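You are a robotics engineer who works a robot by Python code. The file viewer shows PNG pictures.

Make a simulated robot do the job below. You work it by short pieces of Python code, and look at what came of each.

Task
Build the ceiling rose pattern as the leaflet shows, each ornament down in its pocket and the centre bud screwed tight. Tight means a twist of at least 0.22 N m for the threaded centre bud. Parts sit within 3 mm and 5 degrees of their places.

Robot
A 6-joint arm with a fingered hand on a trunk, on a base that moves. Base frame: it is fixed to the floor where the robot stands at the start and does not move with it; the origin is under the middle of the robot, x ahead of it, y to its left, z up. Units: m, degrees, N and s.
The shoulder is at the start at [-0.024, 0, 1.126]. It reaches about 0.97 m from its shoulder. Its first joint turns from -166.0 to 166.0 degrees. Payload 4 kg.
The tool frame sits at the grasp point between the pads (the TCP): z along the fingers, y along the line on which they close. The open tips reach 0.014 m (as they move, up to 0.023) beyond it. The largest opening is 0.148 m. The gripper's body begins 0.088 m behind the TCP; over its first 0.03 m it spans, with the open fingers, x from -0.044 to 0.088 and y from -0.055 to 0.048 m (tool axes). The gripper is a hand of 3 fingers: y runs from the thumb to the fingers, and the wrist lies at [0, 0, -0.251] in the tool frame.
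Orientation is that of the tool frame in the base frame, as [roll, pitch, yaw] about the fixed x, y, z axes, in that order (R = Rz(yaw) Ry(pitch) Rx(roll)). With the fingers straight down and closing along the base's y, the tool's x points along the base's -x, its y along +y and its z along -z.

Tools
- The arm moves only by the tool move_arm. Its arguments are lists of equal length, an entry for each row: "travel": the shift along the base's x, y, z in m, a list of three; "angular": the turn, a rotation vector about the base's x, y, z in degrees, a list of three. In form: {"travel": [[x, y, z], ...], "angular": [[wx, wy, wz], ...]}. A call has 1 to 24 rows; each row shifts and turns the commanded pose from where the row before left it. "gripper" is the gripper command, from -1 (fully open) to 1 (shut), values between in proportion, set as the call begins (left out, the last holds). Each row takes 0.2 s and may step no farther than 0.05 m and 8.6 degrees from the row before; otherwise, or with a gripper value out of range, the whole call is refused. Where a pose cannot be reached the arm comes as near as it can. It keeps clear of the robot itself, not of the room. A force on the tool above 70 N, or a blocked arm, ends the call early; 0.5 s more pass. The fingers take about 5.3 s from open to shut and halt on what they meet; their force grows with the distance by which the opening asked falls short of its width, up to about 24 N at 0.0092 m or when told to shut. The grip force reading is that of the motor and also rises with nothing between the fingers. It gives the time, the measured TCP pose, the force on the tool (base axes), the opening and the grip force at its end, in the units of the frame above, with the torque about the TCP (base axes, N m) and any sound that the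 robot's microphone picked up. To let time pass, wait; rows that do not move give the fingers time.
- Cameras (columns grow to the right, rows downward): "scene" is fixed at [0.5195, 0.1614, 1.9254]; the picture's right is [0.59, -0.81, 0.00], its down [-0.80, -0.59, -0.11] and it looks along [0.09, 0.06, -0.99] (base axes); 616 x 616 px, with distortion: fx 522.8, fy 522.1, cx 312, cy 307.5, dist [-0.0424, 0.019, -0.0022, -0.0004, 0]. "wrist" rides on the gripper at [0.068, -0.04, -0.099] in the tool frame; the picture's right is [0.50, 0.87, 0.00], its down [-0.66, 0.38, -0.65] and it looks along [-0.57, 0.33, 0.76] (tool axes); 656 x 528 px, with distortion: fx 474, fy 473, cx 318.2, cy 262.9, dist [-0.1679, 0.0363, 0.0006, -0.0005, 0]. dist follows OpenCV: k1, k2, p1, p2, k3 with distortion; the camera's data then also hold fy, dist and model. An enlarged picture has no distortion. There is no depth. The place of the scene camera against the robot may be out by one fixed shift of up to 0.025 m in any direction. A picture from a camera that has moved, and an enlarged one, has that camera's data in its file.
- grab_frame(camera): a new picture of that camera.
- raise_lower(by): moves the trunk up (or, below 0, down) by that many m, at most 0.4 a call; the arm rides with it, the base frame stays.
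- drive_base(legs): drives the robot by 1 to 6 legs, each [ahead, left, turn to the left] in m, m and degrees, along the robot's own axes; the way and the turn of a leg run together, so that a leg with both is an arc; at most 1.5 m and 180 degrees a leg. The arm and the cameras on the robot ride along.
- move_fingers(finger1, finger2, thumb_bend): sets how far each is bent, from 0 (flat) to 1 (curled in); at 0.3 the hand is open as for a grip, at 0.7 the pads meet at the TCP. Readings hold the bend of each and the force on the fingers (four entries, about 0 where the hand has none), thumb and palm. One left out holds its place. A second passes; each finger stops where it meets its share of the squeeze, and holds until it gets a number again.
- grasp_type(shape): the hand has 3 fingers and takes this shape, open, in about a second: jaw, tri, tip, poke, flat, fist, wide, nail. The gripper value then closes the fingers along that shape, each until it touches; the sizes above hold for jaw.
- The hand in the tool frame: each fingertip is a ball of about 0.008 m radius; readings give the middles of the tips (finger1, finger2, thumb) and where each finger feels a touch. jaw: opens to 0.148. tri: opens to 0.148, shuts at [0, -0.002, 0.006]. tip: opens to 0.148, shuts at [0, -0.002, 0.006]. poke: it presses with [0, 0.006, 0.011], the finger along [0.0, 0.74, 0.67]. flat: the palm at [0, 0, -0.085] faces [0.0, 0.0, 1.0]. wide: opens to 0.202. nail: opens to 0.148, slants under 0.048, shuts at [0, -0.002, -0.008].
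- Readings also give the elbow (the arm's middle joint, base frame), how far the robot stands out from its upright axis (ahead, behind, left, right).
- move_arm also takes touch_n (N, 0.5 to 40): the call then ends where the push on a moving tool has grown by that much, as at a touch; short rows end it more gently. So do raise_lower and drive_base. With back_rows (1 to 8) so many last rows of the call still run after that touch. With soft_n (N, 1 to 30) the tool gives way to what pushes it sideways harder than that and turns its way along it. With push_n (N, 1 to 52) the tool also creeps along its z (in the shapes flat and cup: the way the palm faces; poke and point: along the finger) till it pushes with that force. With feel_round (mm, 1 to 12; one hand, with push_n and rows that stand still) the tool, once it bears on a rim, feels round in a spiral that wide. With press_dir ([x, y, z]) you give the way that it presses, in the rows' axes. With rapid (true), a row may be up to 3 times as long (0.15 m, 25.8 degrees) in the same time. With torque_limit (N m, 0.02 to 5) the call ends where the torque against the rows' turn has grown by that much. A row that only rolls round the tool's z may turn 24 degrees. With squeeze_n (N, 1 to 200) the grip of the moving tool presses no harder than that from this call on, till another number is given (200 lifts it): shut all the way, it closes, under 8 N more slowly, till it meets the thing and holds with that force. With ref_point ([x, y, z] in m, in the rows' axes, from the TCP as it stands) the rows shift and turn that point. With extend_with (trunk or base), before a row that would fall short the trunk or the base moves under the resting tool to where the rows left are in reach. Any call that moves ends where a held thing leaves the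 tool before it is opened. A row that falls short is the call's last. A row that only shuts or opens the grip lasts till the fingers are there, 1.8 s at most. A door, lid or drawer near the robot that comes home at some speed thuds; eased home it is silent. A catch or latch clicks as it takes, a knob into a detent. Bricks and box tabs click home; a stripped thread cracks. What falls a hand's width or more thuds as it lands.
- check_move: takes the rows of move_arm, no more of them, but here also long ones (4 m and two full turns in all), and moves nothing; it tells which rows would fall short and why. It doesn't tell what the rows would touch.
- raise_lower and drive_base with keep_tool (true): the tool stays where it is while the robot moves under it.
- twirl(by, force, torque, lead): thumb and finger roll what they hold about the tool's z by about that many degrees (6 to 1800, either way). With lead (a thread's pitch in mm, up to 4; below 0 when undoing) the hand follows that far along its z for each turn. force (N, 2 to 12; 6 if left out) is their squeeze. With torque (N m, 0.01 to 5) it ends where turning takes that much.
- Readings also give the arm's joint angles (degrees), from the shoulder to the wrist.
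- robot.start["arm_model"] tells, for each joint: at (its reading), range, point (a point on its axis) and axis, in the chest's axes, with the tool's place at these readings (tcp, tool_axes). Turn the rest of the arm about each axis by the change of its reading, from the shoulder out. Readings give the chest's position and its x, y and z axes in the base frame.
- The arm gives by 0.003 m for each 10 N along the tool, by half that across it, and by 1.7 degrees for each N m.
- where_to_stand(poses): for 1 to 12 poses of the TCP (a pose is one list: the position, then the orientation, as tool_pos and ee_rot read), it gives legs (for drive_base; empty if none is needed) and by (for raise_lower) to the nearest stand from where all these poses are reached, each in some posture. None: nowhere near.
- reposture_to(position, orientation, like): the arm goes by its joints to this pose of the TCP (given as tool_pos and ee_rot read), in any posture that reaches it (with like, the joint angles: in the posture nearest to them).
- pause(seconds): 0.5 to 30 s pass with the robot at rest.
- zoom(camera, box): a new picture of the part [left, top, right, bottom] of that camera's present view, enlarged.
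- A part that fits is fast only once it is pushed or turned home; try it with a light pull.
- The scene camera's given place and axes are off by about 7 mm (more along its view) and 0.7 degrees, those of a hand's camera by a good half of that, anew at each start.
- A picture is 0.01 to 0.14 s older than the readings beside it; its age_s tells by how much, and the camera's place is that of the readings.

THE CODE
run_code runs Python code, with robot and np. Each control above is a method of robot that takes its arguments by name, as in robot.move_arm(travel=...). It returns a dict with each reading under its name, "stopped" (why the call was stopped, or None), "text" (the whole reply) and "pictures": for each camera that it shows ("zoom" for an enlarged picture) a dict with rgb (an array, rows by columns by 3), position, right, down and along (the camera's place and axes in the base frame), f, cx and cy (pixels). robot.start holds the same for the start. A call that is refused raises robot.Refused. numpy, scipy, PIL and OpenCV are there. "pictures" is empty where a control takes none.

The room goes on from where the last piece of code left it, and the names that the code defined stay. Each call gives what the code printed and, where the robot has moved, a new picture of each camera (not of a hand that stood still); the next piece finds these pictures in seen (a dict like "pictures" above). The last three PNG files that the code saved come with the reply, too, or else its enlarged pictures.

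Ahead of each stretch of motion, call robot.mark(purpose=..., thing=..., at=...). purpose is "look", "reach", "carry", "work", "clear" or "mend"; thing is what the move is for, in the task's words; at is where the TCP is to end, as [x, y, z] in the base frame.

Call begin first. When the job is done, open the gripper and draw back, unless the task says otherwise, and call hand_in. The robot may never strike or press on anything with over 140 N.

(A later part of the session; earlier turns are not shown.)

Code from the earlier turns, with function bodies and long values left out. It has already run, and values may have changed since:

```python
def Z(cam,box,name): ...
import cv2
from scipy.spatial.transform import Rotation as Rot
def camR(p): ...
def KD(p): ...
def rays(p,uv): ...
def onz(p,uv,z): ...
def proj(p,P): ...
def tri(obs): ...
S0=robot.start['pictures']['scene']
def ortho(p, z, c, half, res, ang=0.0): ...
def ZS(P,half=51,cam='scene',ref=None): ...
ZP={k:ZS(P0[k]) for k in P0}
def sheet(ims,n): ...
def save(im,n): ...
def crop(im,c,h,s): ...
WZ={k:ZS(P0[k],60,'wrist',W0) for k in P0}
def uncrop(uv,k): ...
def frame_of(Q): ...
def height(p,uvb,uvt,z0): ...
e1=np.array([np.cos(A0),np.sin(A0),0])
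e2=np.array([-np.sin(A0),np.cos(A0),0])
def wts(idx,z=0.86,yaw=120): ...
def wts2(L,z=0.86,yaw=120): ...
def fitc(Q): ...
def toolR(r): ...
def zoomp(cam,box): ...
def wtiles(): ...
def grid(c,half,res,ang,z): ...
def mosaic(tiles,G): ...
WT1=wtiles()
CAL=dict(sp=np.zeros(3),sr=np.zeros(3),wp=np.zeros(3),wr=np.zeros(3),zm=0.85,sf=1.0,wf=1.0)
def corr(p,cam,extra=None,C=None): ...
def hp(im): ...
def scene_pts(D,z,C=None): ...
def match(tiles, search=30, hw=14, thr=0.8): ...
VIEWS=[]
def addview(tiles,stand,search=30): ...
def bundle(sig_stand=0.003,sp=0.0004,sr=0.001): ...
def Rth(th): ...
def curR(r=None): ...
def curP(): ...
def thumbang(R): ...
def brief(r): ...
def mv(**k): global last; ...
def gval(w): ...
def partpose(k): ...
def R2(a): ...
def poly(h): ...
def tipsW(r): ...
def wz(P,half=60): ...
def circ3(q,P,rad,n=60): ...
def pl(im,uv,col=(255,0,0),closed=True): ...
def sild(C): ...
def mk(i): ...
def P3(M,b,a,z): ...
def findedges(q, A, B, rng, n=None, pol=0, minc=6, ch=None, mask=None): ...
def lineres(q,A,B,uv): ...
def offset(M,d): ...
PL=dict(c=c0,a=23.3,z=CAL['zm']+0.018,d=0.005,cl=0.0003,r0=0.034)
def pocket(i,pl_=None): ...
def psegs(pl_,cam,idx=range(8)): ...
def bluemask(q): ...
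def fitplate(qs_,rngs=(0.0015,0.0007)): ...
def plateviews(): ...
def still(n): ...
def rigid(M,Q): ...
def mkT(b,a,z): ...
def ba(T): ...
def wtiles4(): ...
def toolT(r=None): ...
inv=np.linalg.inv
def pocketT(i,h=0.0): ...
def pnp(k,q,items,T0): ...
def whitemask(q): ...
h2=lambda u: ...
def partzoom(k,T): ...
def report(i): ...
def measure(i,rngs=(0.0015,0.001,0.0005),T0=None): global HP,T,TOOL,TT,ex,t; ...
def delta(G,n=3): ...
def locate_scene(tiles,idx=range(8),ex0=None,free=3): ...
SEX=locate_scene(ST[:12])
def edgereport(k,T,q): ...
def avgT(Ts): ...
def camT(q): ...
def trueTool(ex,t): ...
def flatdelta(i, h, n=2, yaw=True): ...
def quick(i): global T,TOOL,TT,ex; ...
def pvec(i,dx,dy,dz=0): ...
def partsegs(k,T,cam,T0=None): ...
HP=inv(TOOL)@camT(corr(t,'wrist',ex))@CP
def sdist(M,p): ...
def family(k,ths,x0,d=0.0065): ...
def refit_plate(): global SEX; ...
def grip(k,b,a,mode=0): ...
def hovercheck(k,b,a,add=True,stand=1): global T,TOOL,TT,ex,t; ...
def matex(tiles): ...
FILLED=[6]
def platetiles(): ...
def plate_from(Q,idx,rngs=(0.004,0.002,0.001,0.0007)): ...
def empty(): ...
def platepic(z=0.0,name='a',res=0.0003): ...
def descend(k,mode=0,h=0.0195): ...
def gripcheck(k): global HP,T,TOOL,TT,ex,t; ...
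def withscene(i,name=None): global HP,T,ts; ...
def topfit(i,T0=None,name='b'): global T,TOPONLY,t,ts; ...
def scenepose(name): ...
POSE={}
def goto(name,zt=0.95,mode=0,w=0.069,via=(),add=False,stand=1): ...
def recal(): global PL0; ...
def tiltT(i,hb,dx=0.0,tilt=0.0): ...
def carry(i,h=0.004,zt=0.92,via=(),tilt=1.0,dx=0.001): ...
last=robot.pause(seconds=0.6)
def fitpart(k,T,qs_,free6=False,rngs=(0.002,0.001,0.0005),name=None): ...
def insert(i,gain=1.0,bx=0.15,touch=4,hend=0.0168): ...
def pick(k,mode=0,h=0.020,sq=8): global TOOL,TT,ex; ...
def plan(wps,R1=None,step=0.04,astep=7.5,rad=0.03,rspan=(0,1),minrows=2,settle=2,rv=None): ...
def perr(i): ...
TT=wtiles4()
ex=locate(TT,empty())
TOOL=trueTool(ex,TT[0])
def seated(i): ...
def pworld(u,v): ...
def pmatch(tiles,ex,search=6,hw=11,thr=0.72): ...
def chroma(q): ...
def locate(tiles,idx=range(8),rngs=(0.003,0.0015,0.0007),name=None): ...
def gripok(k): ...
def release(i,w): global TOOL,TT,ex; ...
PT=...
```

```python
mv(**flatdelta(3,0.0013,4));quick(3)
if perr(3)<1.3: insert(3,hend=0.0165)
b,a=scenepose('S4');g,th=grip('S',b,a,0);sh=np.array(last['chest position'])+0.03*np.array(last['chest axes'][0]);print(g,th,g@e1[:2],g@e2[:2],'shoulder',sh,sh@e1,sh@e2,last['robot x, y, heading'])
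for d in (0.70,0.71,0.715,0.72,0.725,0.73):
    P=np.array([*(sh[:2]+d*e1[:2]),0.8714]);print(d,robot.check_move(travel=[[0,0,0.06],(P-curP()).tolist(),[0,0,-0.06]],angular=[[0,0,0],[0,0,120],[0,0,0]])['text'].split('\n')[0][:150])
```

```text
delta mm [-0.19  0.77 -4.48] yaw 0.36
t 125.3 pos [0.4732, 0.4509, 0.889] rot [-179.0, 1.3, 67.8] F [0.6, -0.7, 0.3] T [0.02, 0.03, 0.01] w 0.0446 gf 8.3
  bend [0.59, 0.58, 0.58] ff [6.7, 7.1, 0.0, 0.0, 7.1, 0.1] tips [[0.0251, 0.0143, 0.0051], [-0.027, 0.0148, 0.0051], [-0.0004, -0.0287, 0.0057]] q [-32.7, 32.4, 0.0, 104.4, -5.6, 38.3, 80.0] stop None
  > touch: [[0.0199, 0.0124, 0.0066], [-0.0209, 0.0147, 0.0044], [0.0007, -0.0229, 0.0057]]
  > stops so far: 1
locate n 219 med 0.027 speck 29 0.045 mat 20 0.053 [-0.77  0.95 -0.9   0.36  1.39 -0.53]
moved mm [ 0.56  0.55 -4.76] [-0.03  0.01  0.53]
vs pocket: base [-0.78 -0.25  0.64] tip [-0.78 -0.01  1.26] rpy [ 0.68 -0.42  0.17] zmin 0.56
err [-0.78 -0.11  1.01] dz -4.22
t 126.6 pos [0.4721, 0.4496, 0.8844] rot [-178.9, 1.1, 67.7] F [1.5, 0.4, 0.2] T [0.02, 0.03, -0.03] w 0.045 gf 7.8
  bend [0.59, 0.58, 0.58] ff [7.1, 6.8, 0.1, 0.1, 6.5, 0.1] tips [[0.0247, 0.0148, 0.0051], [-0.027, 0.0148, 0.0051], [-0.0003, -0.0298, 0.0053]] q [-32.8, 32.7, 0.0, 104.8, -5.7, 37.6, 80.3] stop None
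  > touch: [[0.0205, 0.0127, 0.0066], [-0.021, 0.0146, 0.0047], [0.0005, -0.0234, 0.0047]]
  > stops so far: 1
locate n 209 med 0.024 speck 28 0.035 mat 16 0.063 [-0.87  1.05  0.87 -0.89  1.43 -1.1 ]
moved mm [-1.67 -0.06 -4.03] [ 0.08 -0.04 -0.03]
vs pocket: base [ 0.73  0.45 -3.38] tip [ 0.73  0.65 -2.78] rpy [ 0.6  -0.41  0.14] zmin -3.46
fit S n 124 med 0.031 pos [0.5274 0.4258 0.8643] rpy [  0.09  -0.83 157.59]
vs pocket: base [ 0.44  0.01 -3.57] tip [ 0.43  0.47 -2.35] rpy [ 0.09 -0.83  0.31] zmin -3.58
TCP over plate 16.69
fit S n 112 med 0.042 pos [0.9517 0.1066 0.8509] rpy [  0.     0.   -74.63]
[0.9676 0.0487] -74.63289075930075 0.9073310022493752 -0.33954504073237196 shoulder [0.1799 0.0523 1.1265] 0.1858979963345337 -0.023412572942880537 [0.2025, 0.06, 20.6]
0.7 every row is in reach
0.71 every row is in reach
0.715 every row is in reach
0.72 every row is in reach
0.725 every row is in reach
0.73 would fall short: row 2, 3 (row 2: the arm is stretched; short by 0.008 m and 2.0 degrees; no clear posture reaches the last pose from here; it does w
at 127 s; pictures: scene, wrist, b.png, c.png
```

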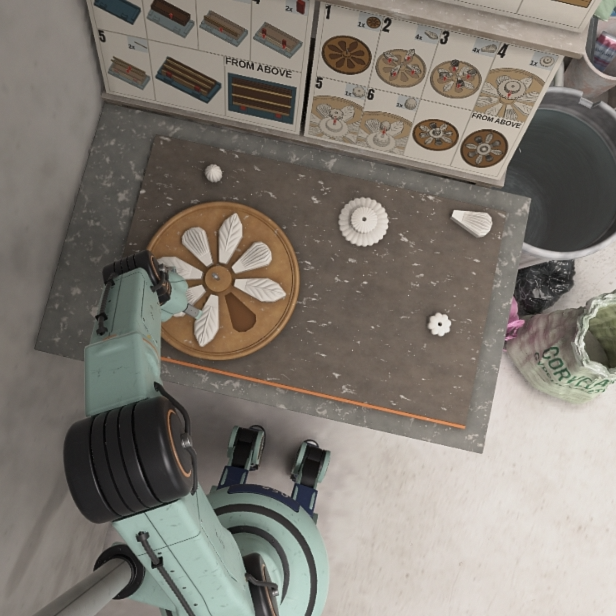

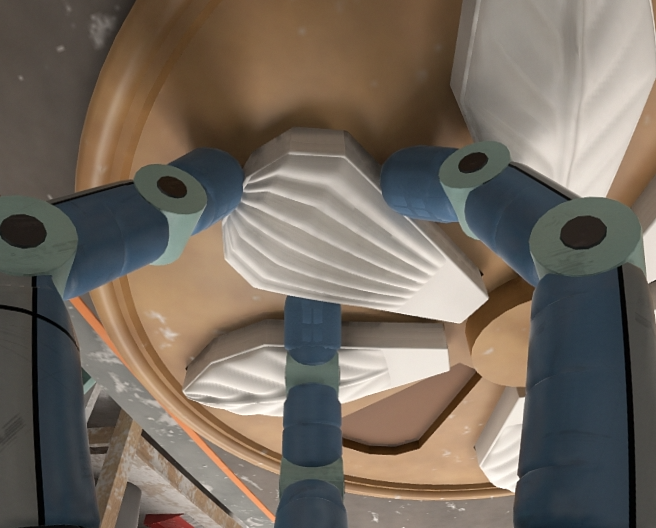

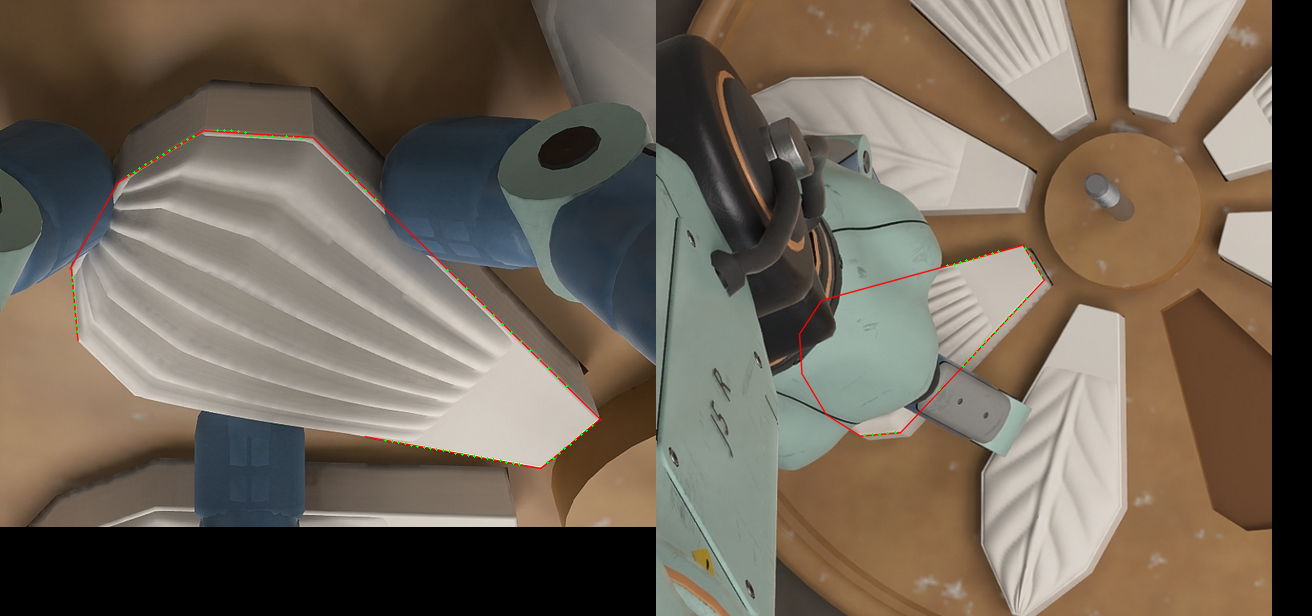

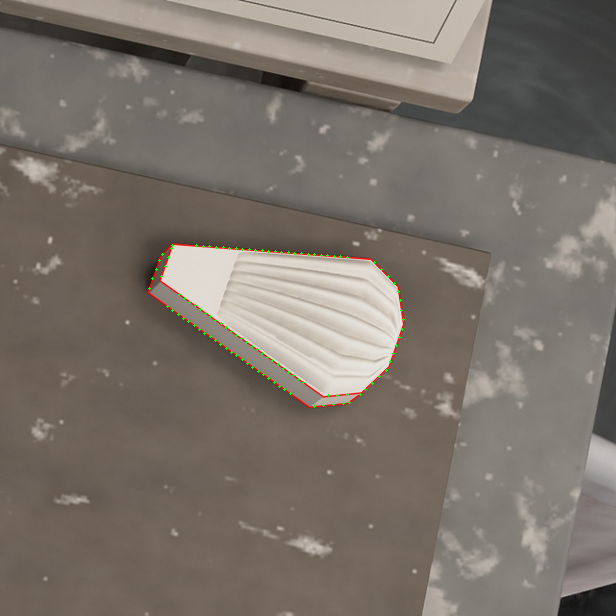

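```python
release(3,0.057);print(seated(3))
for d in (0.73,0.74,0.76):
    P=np.array([*(sh[:2]+d*e1[:2]),0.8714]);print(d,robot.check_move(travel=[[0,0,0.06],(P-curP()).tolist(),[0,0,-0.06]],angular=[[0,0,0],[0,0,120],[0,0,0]])['text'].split('\n')[0])
sc=corr(S0,'scene');print('wall e2',onz(sc,[(147,380),(105,560)],0.0)@e2,'bags',[(p@e1,p@e2) for p in onz(sc,[(507,345),(540,395),(570,408)],0.05)])
```

```text
t 128.1 pos [0.471, 0.4499, 0.885] rot [-179.0, 1.0, 67.7] F [-0.3, -1.0, 2.4] T [0.07, -0.11, -0.05] w 0.0583 gf 0.1
  bend [0.54, 0.55, 0.54] ff [2.7, 0.1, 0.1, 0.0, 0.1, 0.0] tips [[0.0321, 0.0181, 0.0055], [-0.0322, 0.0173, 0.0053], [-0.0003, -0.0366, 0.0048]] q [-33.0, 32.7, 0.0, 104.9, -5.8, 37.5, 80.5] stop None
  > touch: [[0.0311, 0.0209, 0.0151], -, -]
  > stops so far: 1
locate n 259 med 0.023 speck 31 0.042 mat 17 0.074 [-0.03  0.54 -0.76  0.48  0.57  0.43]
fit S n 145 med 0.023 pos [0.5273 0.4255 0.8637] rpy [ -0.83  -0.06 157.31]
vs pocket: base [ 0.33  0.35 -4.19] tip [ 0.33  0.38 -4.1 ] rpy [-0.83 -0.06  0.02] zmin -4.49
TCP over plate 17.08
True
0.73 would fall short: row 2, 3 (row 2: the arm is stretched; short by 0.009 m and 2.0 degrees; no clear posture reaches the last pose from here; it does with the base 0.1 m ahead and 0.0 to the left; it does with the tool turned by [12.0, -9.0, 0.0] degrees about the base axes; with extend_with the robot looks for a place from which the rows are in reach)
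0.74 would fall short: row 2, 3 (row 2: the arm is stretched; short by 0.022 m and 6.0 degrees; no clear posture reaches the last pose from here; it does with the base 0.1 m ahead and 0.0 to the left; it does with the tool turned by [24.0, -18.0, 1.0] degrees about the base axes; with extend_with the robot looks for a place from which the rows are in reach)
0.76 would fall short: row 2, 3 (row 2: the arm is stretched; short by 0.047 m and 14.0 degrees; no clear posture reaches the last pose from here; it does with the base 0.1 m ahead and 0.0 to the left; it does with the tool turned by [24.0, -18.0, 1.0] degrees about the base axes; with extend_with the robot looks for a place from which the rows are in reach)
wall e2 [0.5043 0.4983] bags [(np.float64(0.7638172493884977), np.float64(-0.7368208417326122)), (np.float64(0.6136474313319188), np.float64(-0.8855571710357798)), (np.float64(0.5908649946874703), np.float64(-0.9999579054852236))]
at 128 s; pictures: scene, wrist, b.png
```

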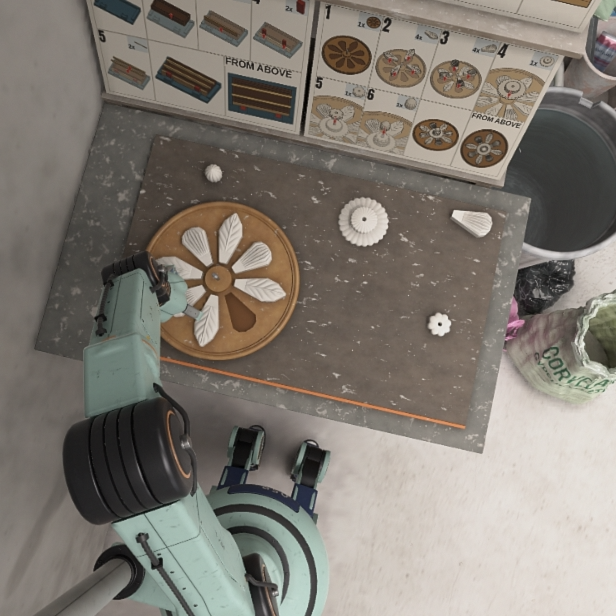

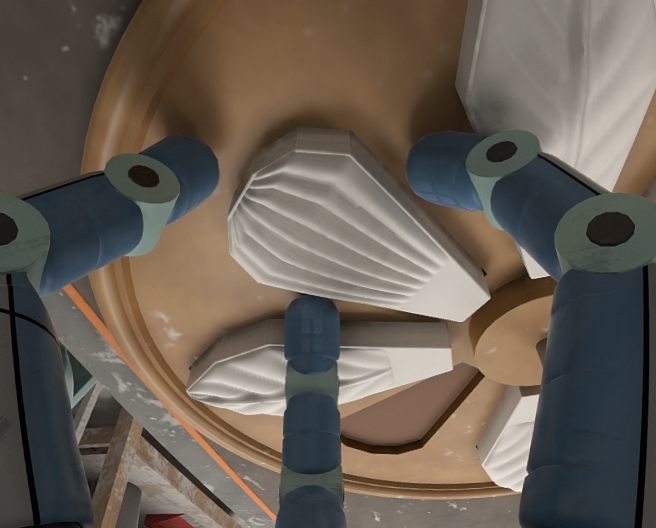

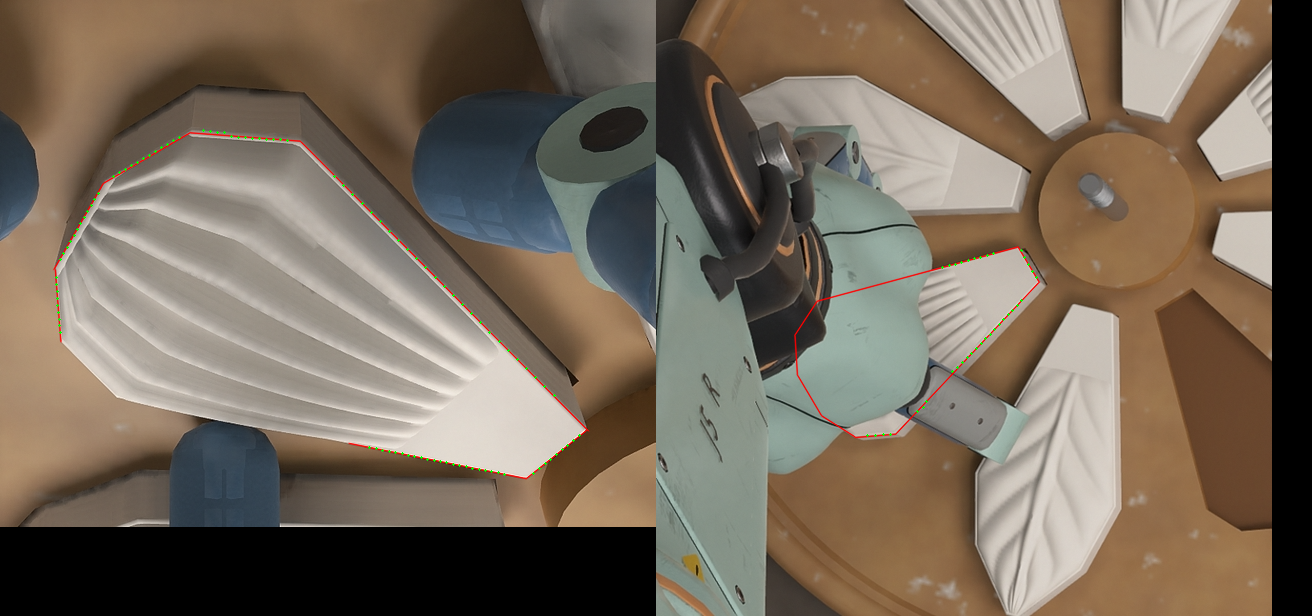

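```python
p=curP();tg=0.84*e1-0.035*e2+[0,0,0.965];zg=CAL['zm']+0.0205
robot.mark(purpose='reach',thing='shell ornament',at=[*g,zg])
mv(**plan([[p[0],p[1],0.965],tg],Rth(th),rad=0.025,rspan=(0.1,1.0),step=0.045,astep=8.4,settle=0),gripper=gval(0.061))
last=robot.drive_base(legs=[[0.008,-0.30,0]]);brief(last)
def shoulder():
    return np.array(last['chest position'])+0.03*np.array(last['chest axes'][0])
sh=shoulder();print(last['robot x, y, heading'],sh@e1,sh@e2,np.linalg.norm(g-sh[:2]))
TT=wtiles4();m_=match(TT,40);print(len(m_),np.median(m_[:,3:],0)*0.5)
```

```text
t 133.0 pos [0.7858, 0.3035, 0.9642] rot [179.7, 0.0, -164.9] F [-0.2, 0.1, 0.1] T [0.03, 0.0, 0.0] w 0.0618 gf 0.3
  bend [0.53, 0.54, 0.53] ff [0.0, 0.0, 0.0, 0.1, 0.0, 0.0] tips [[0.0339, 0.0191, 0.0062], [-0.0326, 0.0188, 0.0057], [0.0001, -0.0379, 0.0048]] q [-1.5, 46.2, 0.0, 59.6, 0.2, 66.6, -82.9] stop None
  > stops so far: 1
t 136.1 pos [0.9015, 0.0276, 0.9635] rot [179.6, 0.0, -164.6] F [-0.2, -0.3, -1.0] T [0.02, 0.02, -0.01] w 0.0618 gf 0.1
  bend [0.53, 0.54, 0.53] ff [0.0, 0.0, 0.0, 0.0, 0.1, 0.0] tips [[0.0339, 0.0191, 0.0062], [-0.0326, 0.0188, 0.0057], [0.0001, -0.0379, 0.0048]] q [-1.5, 46.1, 0.0, 59.6, 0.2, 66.6, -82.9] stop None
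  > stops so far: 1
[0.319, -0.2147, 20.9] 0.18257006587088956 -0.3250262196514291 0.7249063464102103
51 [ 0.0088 -0.3608]
at 136 s; pictures: scene, wrist, 616_zoom.png, 617_zoom.png, 618_zoom.png
```

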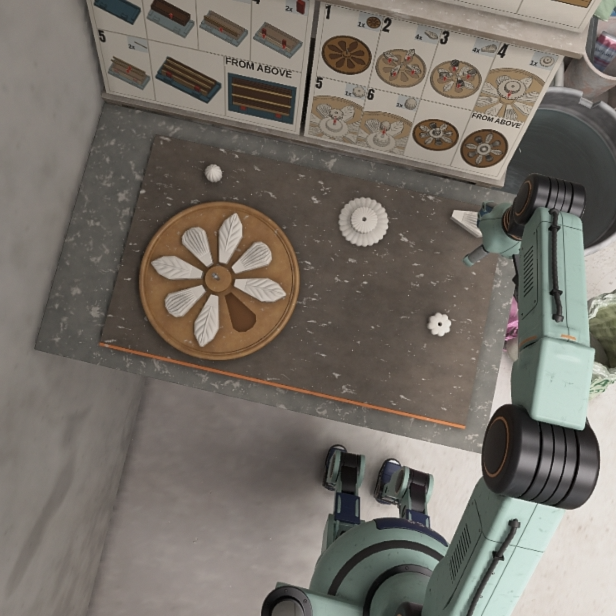

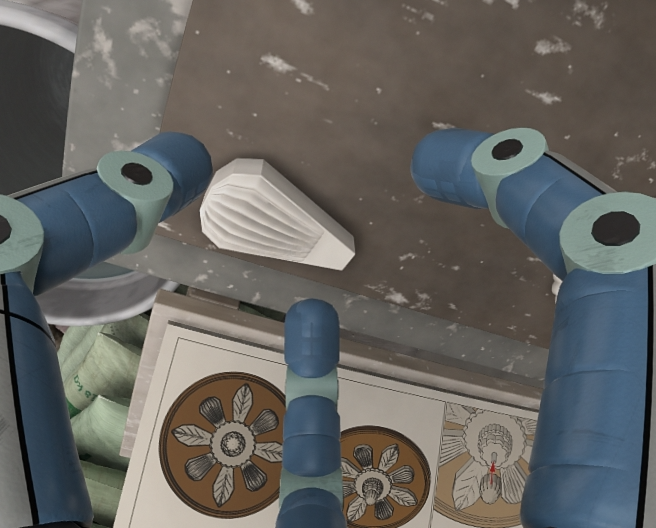

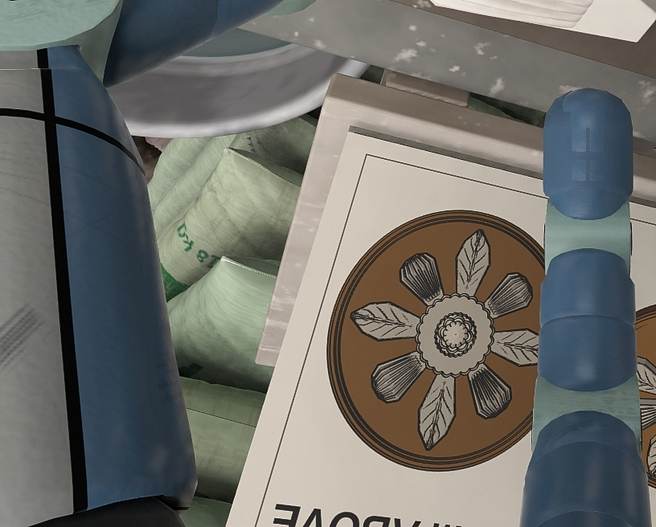

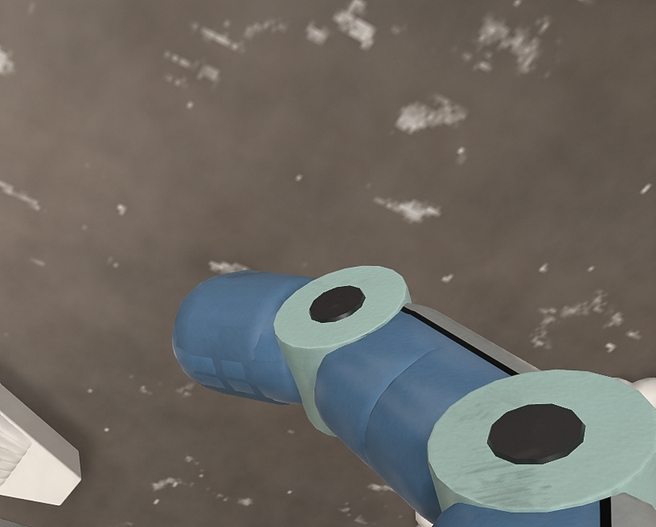

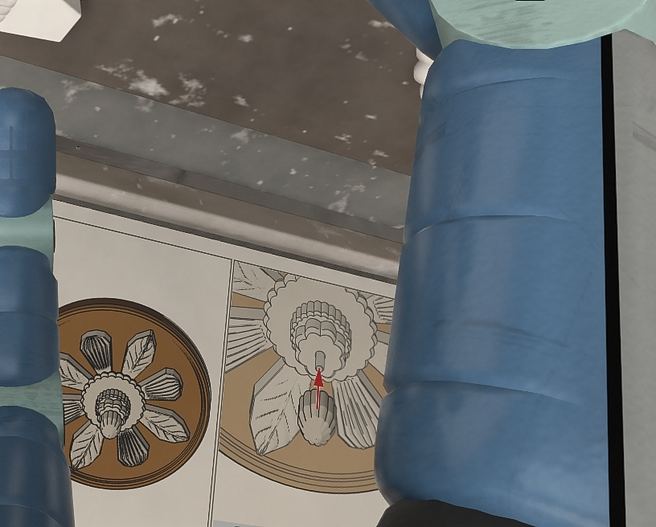

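```python
zl=zoomp('wrist',[188,398,298,487]);zl2=zoomp('wrist',[150,360,330,505])
save(cv2.resize(zl['rgb'],None,fx=2,fy=2,interpolation=cv2.INTER_CUBIC),'c')
_R=Rth;LEAN=Rot.from_rotvec(-e2*2.5,degrees=True)
def Rth(th): return LEAN*_R(th)
PT=platetiles();platepic(0.0107)
b,a=POSE['S4'];rows=plan([[*g,0.925],[*g,zg+0.028]],Rth(th),rad=0.03,step=0.025)
c=robot.check_move(travel=rows['travel']+[[0,0,-0.03]],angular=rows['angular']+[[0,0,0]])['text'];print(c)
if c.startswith('every'):
    mv(**rows);hovercheck('S',b,a,False)
```

```text
every row is in reach
fingertips at the last pose, as now bent (base frame): [[0.929, 0.058, 0.863], [0.994, 0.076, 0.866], [0.977, 0.012, 0.865]]
t 137.7 pos [0.9669, 0.0482, 0.899] rot [179.7, 2.5, -164.5] F [-0.1, 0.4, 0.0] T [0.01, 0.02, -0.03] w 0.0618 gf 0.0
  bend [0.53, 0.54, 0.53] ff [0.0, 0.0, 0.1, 0.0, 0.0, 0.1] tips [[0.0339, 0.0191, 0.0062], [-0.0326, 0.0188, 0.0057], [0.0001, -0.0379, 0.0048]] q [-1.1, 66.6, 0.0, 29.0, -0.2, 74.4, -83.2] stop None
  > mean force: [-0.13, 0.3, 0.29]
  > stops so far: 1
mat n 13 med 0.033 [ 0.21  0.29 -0.6  -1.25 -0.15  0.84]
fit S n 161 med 0.038 pos [0.9519 0.107  0.8509] rpy [  0.     0.   -74.94]
TCP in part [ 0.0604 -0.002   0.0477] 0.5165087123025813
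at 138 s; pictures: scene, wrist, c.png, a.png, b.png
```

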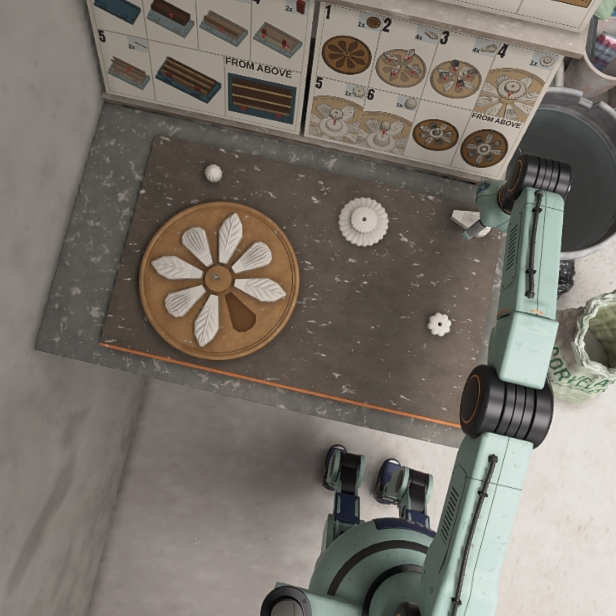

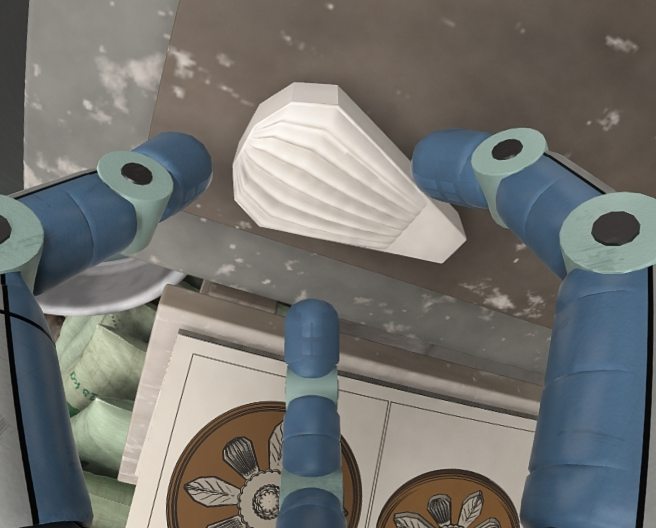

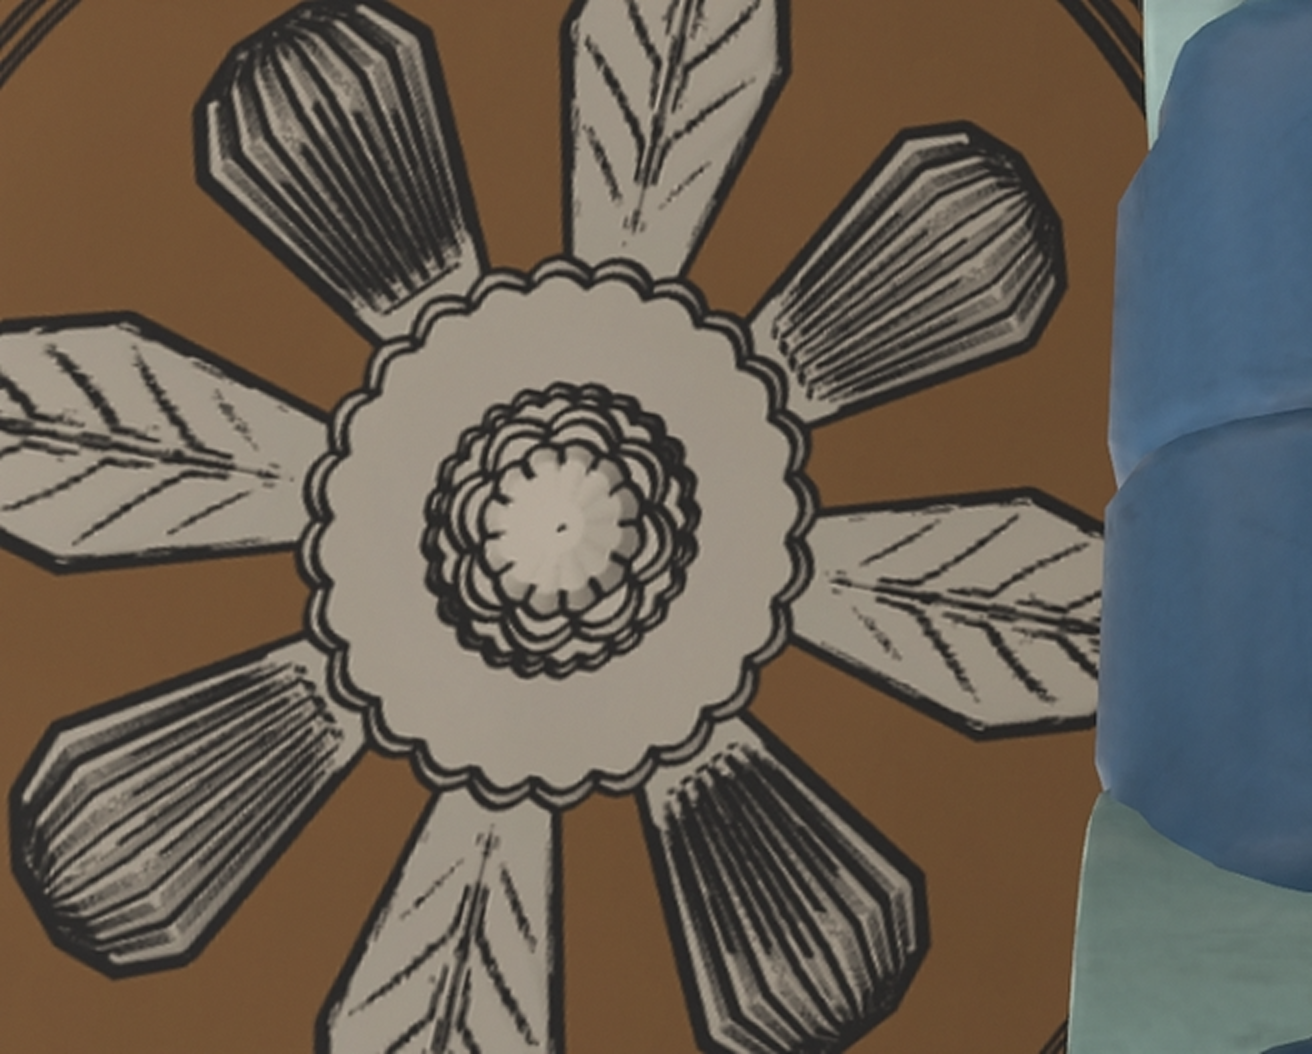

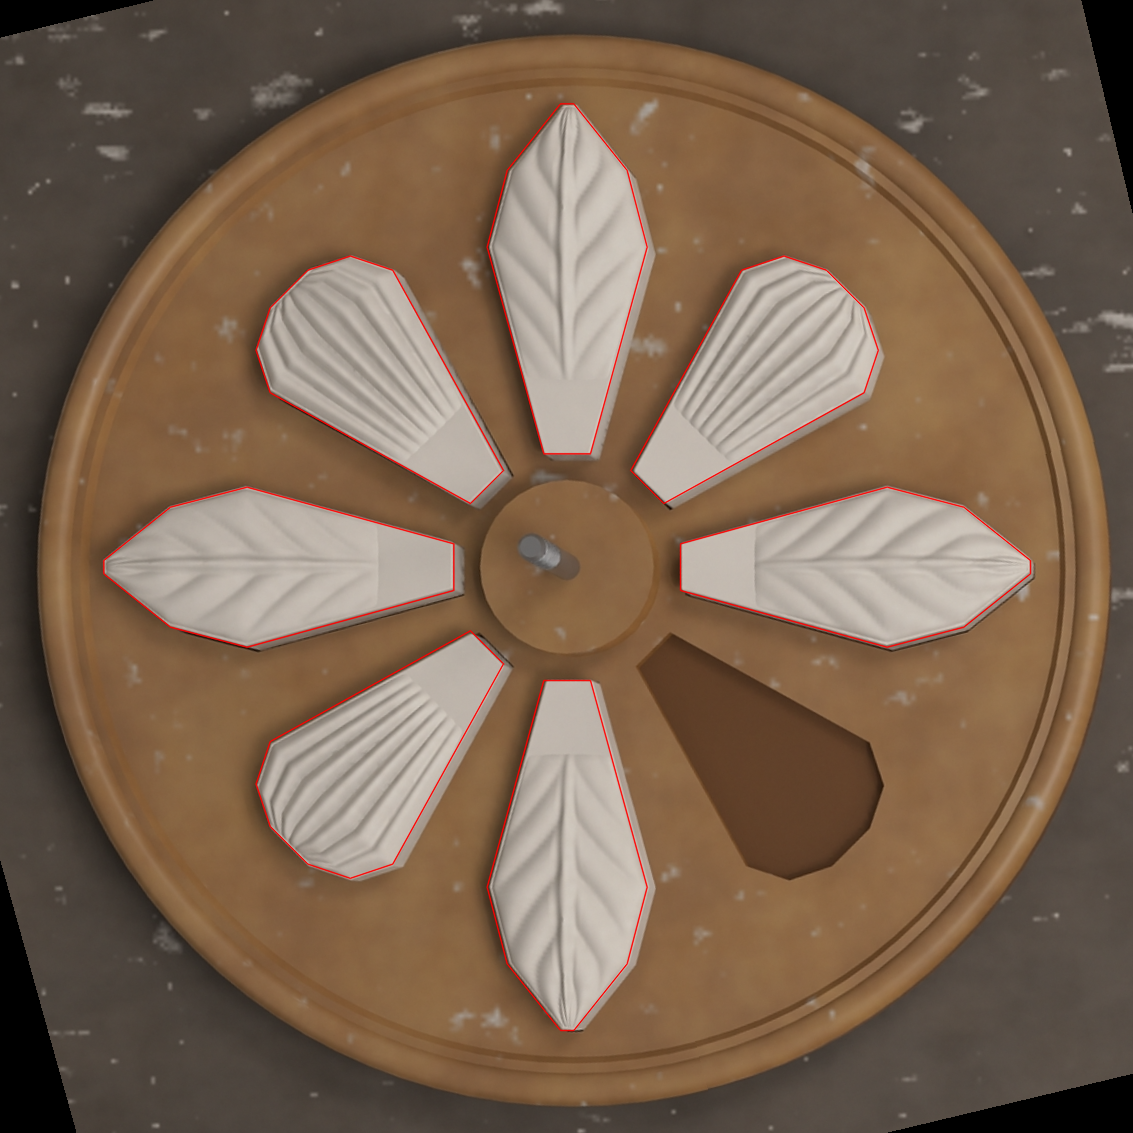

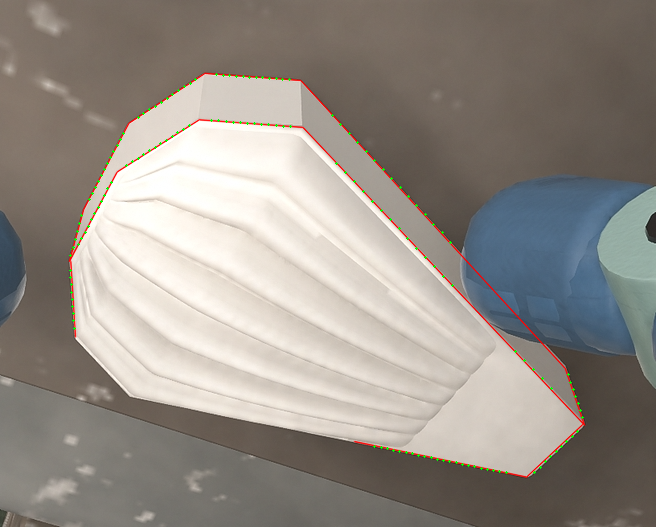

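```python
ok=pick('S',mode=0,h=0.021);Rth=_R;print(ok,gripok('S'))
```

```text
d [  1.834    0.899  -26.7469] [ 0.1126 -0.2059 -0.51  ]
t 139.4 pos [0.9671, 0.0506, 0.8742] rot [179.7, 2.9, -165.0] F [0.6, 0.0, 0.9] T [0.0, -0.02, 0.0] w 0.0618 gf 0.1
  bend [0.53, 0.54, 0.53] ff [0.0, 0.0, 0.0, 0.0, 0.1, 0.0] tips [[0.0339, 0.0191, 0.0062], [-0.0326, 0.0188, 0.0057], [0.0001, -0.0379, 0.0048]] q [-1.1, 68.0, 0.0, 30.3, -0.1, 71.2, -82.7] stop None
  > stops so far: 1
mat n 12 med 0.035 [-0.27  0.02 -0.18 -0.94  0.76  0.62]
height error mm -1.24 [0.2677, -0.2372, 1.1294]
t 140.9 pos [0.9683, 0.0489, 0.8725] rot [179.7, 2.9, -165.0] F [0.5, 0.1, -0.3] T [-0.03, 0.01, 0.02] w 0.0467 gf 8.2
  bend [0.58, 0.59, 0.57] ff [6.8, 6.5, 0.1, 0.1, 6.4, 0.0] tips [[0.0259, 0.0152, 0.0048], [-0.026, 0.0137, 0.0045], [0.0, -0.0298, 0.0049]] q [-1.0, 68.2, 0.0, 30.1, -0.1, 71.2, -82.8] stop None
  > mean force: [0.1, 0.04, 0.16]
  > touch: [[0.0203, 0.0131, 0.0054], [-0.0197, 0.0127, 0.0053], [-0.0005, -0.0245, 0.0047]]
  > stops so far: 1
mat n 10 med 0.035 [ 0.73  0.81 -1.29  0.1   0.36  0.05]
fit S n 129 med 0.125 pos [0.9531 0.1075 0.8512] rpy [  0.     0.   -75.59]
fit S n 136 med 0.016 pos [0.9526 0.1072 0.8523] rpy [  0.73   0.33 -75.2 ]
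TCP in part [ 0.0603 -0.0006  0.0201] 0.3035509550290243
True True
at 141 s; pictures: scene, wrist, b.png
```

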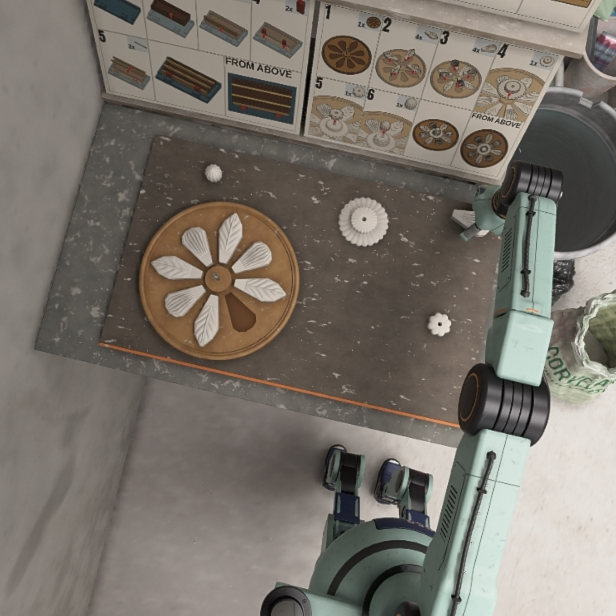

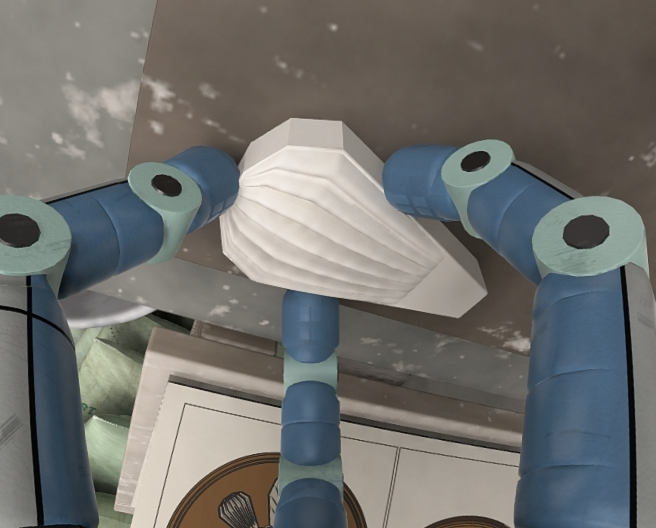

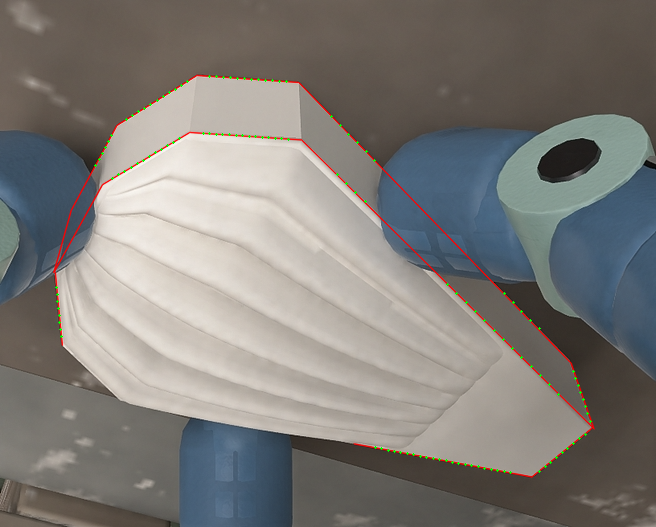

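```python
qb=corr(ZP['B'],'scene');qR=corr(ZP['R'],'scene');qr=corr(ZP['r'],'scene')
uc=lambda u:(np.array(u,float)+0.5)/1.5-0.5+108
PB=tri([(qb,uc((289,868-600))),(corr(WZ['L1'],'wrist',VIEWS[0]['ex']),(572,1374-1054))]);print('bud apex',PB,PB[0]@e1,PB[0]@e2)
PR=tri([(qR,uc((300.5,283.5))),(corr(S0,'scene') if False else corr(WT1[2],'wrist',VIEWS[1]['ex']),proj(corr(WT1[2],'wrist',VIEWS[1]['ex']),onz(qR,uc((300.5,283.5)),0.873))[0])]);print(PR[0]@e1,PR[0]@e2)
G=tiltT(5,0.005,0,0.3)@inv(HP);p=curP();tg=G[:3,3]-0.475*e2;tg[2]=0.94
robot.mark(purpose='carry',thing='shell ornament',at=(G[:3,3]-[0,0,0.008]).tolist())
mv(**plan([[p[0],p[1],0.91],[*(p[:2]-0.06*e1[:2]),0.94],tg],Rot.from_matrix(G[:3,:3]),rad=0.02,step=0.037,rspan=(0.15,1),settle=0))
last=robot.drive_base(legs=[[-0.018,0.437,0]]);brief(last);sh=shoulder();print(last['robot x, y, heading'],sh@e1,sh@e2,np.linalg.norm(PB[0][:2]-sh[:2]),np.linalg.norm(PR[0][:2]-sh[:2]))
```

```text
bud apex (array([0.7318, 0.5578, 0.8833]), [np.float64(7.291678293953039e-05), np.float64(7.291678293967608e-05)]) 0.8931440905988735 0.22128008913857966
0.8613119276274145 -0.10406968991337948
t 144.0 pos [0.7113, -0.1106, 0.9391] rot [-179.9, 1.9, 157.5] F [-0.3, -1.2, -1.8] T [-0.06, 0.0, 0.01] w 0.0461 gf 8.3
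  bend [0.58, 0.58, 0.57] ff [7.2, 6.2, 0.1, 0.0, 5.9, 0.0] tips [[0.0259, 0.0145, 0.0055], [-0.0265, 0.0147, 0.0057], [0.0, -0.0298, 0.0049]] q [5.1, 17.6, 0.0, 119.2, -1.0, 34.1, -50.7] stop None
  > touch: [[0.0213, 0.0127, 0.0061], [-0.0203, 0.013, 0.0047], [0.0002, -0.0241, 0.0054]]
  > stops so far: 1
t 148.4 pos [0.5403, 0.2865, 0.9386] rot [-180.0, 1.8, 156.9] F [0.0, -0.9, 0.0] T [-0.01, -0.02, -0.02] w 0.0459 gf 7.6
  bend [0.58, 0.59, 0.57] ff [6.6, 6.6, 0.0, 0.0, 6.1, 0.1] tips [[0.0259, 0.0145, 0.0055], [-0.0256, 0.0141, 0.0051], [0.0, -0.0298, 0.0049]] q [5.1, 17.6, 0.0, 119.2, -1.0, 34.1, -50.7] stop None
  > touch: [[0.0213, 0.0133, 0.0068], [-0.0206, 0.0132, 0.0049], [-0.0002, -0.0246, 0.0052]]
  > stops so far: 1
[0.1455, 0.1857, 20.3] 0.18209107117310427 0.11391706699626471 0.7191127971035104 0.7133436745570194
at 148 s; pictures: scene, wrist
```

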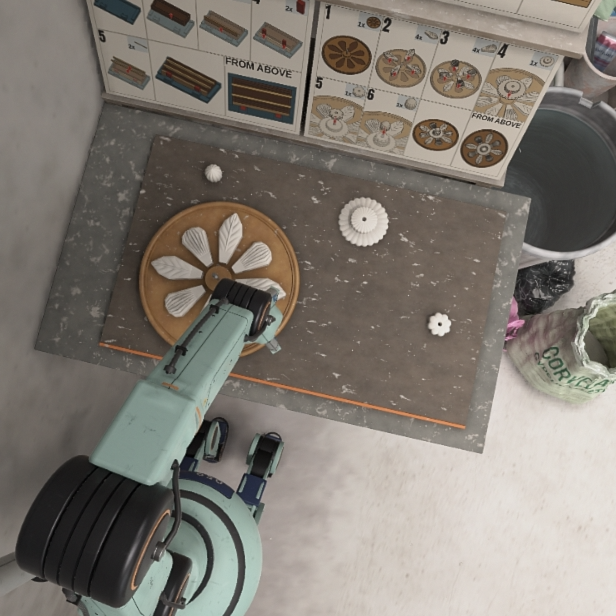

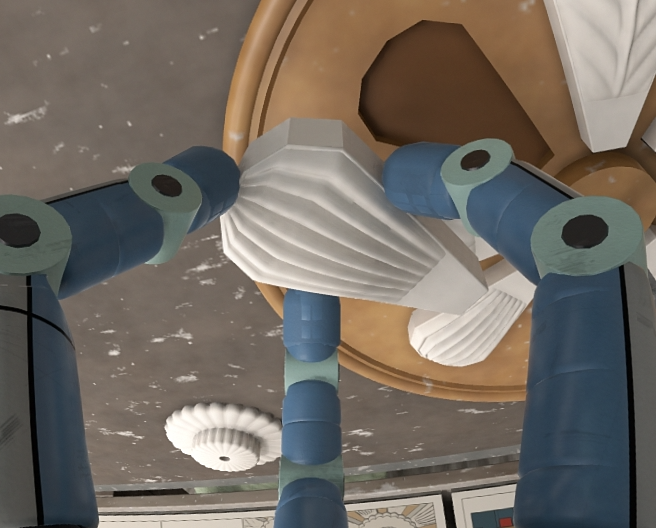

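```python
measure(5,rngs=(0.002,0.0015,0.001,0.0005))
wR=corr(zoomp('wrist',[155,380,295,493]),'wrist',ex);save(cv2.resize(wR['rgb'],None,fx=2,fy=2,interpolation=cv2.INTER_CUBIC),'c')
G=tiltT(5,0.005,0,0.3)@inv(HP);last['tool_pos']=TOOL[:3,3].tolist()
mv(**plan([[G[0,3],G[1,3],0.925],G[:3,3]],Rot.from_matrix(G[:3,:3]),rad=0.02,step=0.018,rspan=(0,0.6)))
measure(5,rngs=(0.002,0.0015,0.001,0.0005));withscene(5,'b')
```

```text
locate n 383 med 0.015 speck 20 0.045 mat 105 0.034 [-0.87  0.45  1.06 -0.32 -0.03  0.96]
fit S n 101 med 0.036 pos [0.5626 0.3415 0.919 ] rpy [  -1.76   -0.06 -112.46]
in-hand change mm [ 0.04 -0.6   0.04] [-1.63  0.08  0.9 ]
vs pocket: base [30.2  30.58 51.19] tip [30.2  30.96 51.28] rpy [-1.76 -0.06  0.25] zmin 50.46
t 150.1 pos [0.5221, 0.3267, 0.8946] rot [-179.8, 3.7, 156.9] F [0.7, -0.1, -0.3] T [0.01, -0.02, -0.03] w 0.0459 gf 7.7
  bend [0.58, 0.59, 0.57] ff [6.7, 6.6, 0.0, 0.1, 6.0, 0.0] tips [[0.0259, 0.0145, 0.0055], [-0.0256, 0.0141, 0.0051], [0.0, -0.0298, 0.0049]] q [-1.8, 22.3, 0.0, 121.8, -6.7, 26.0, -38.6] stop None
  > mean force: [-0.39, 0.12, -0.92]
  > touch: [[0.0209, 0.0132, 0.0066], [-0.0202, 0.0128, 0.0049], [-0.0007, -0.0237, 0.0047]]
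  > stops so far: 1
locate n 274 med 0.018 speck 23 0.052 mat 39 0.084 [-1.15  0.84 -1.32 -1.24  0.87 -0.71]
fit S n 133 med 0.035 pos [0.5458 0.3814 0.8737] rpy [   0.68   -0.67 -113.1 ]
in-hand change mm [ 0.03  0.3  -0.31] [ 0.71 -0.43 -0.49]
vs pocket: base [-0.14 -0.34  5.85] tip [-0.14 -0.9   6.83] rpy [ 0.68 -0.67 -0.38] zmin 5.76
fit S n 135 med 0.039 pos [0.5458 0.3814 0.8737] rpy [   0.81   -0.73 -113.13]
vs pocket: base [-0.11 -0.31  5.84] tip [-0.12 -0.92  6.9 ] rpy [ 0.81 -0.73 -0.41] zmin 5.74
at 150 s; pictures: scene, wrist, c.png, b.png
```

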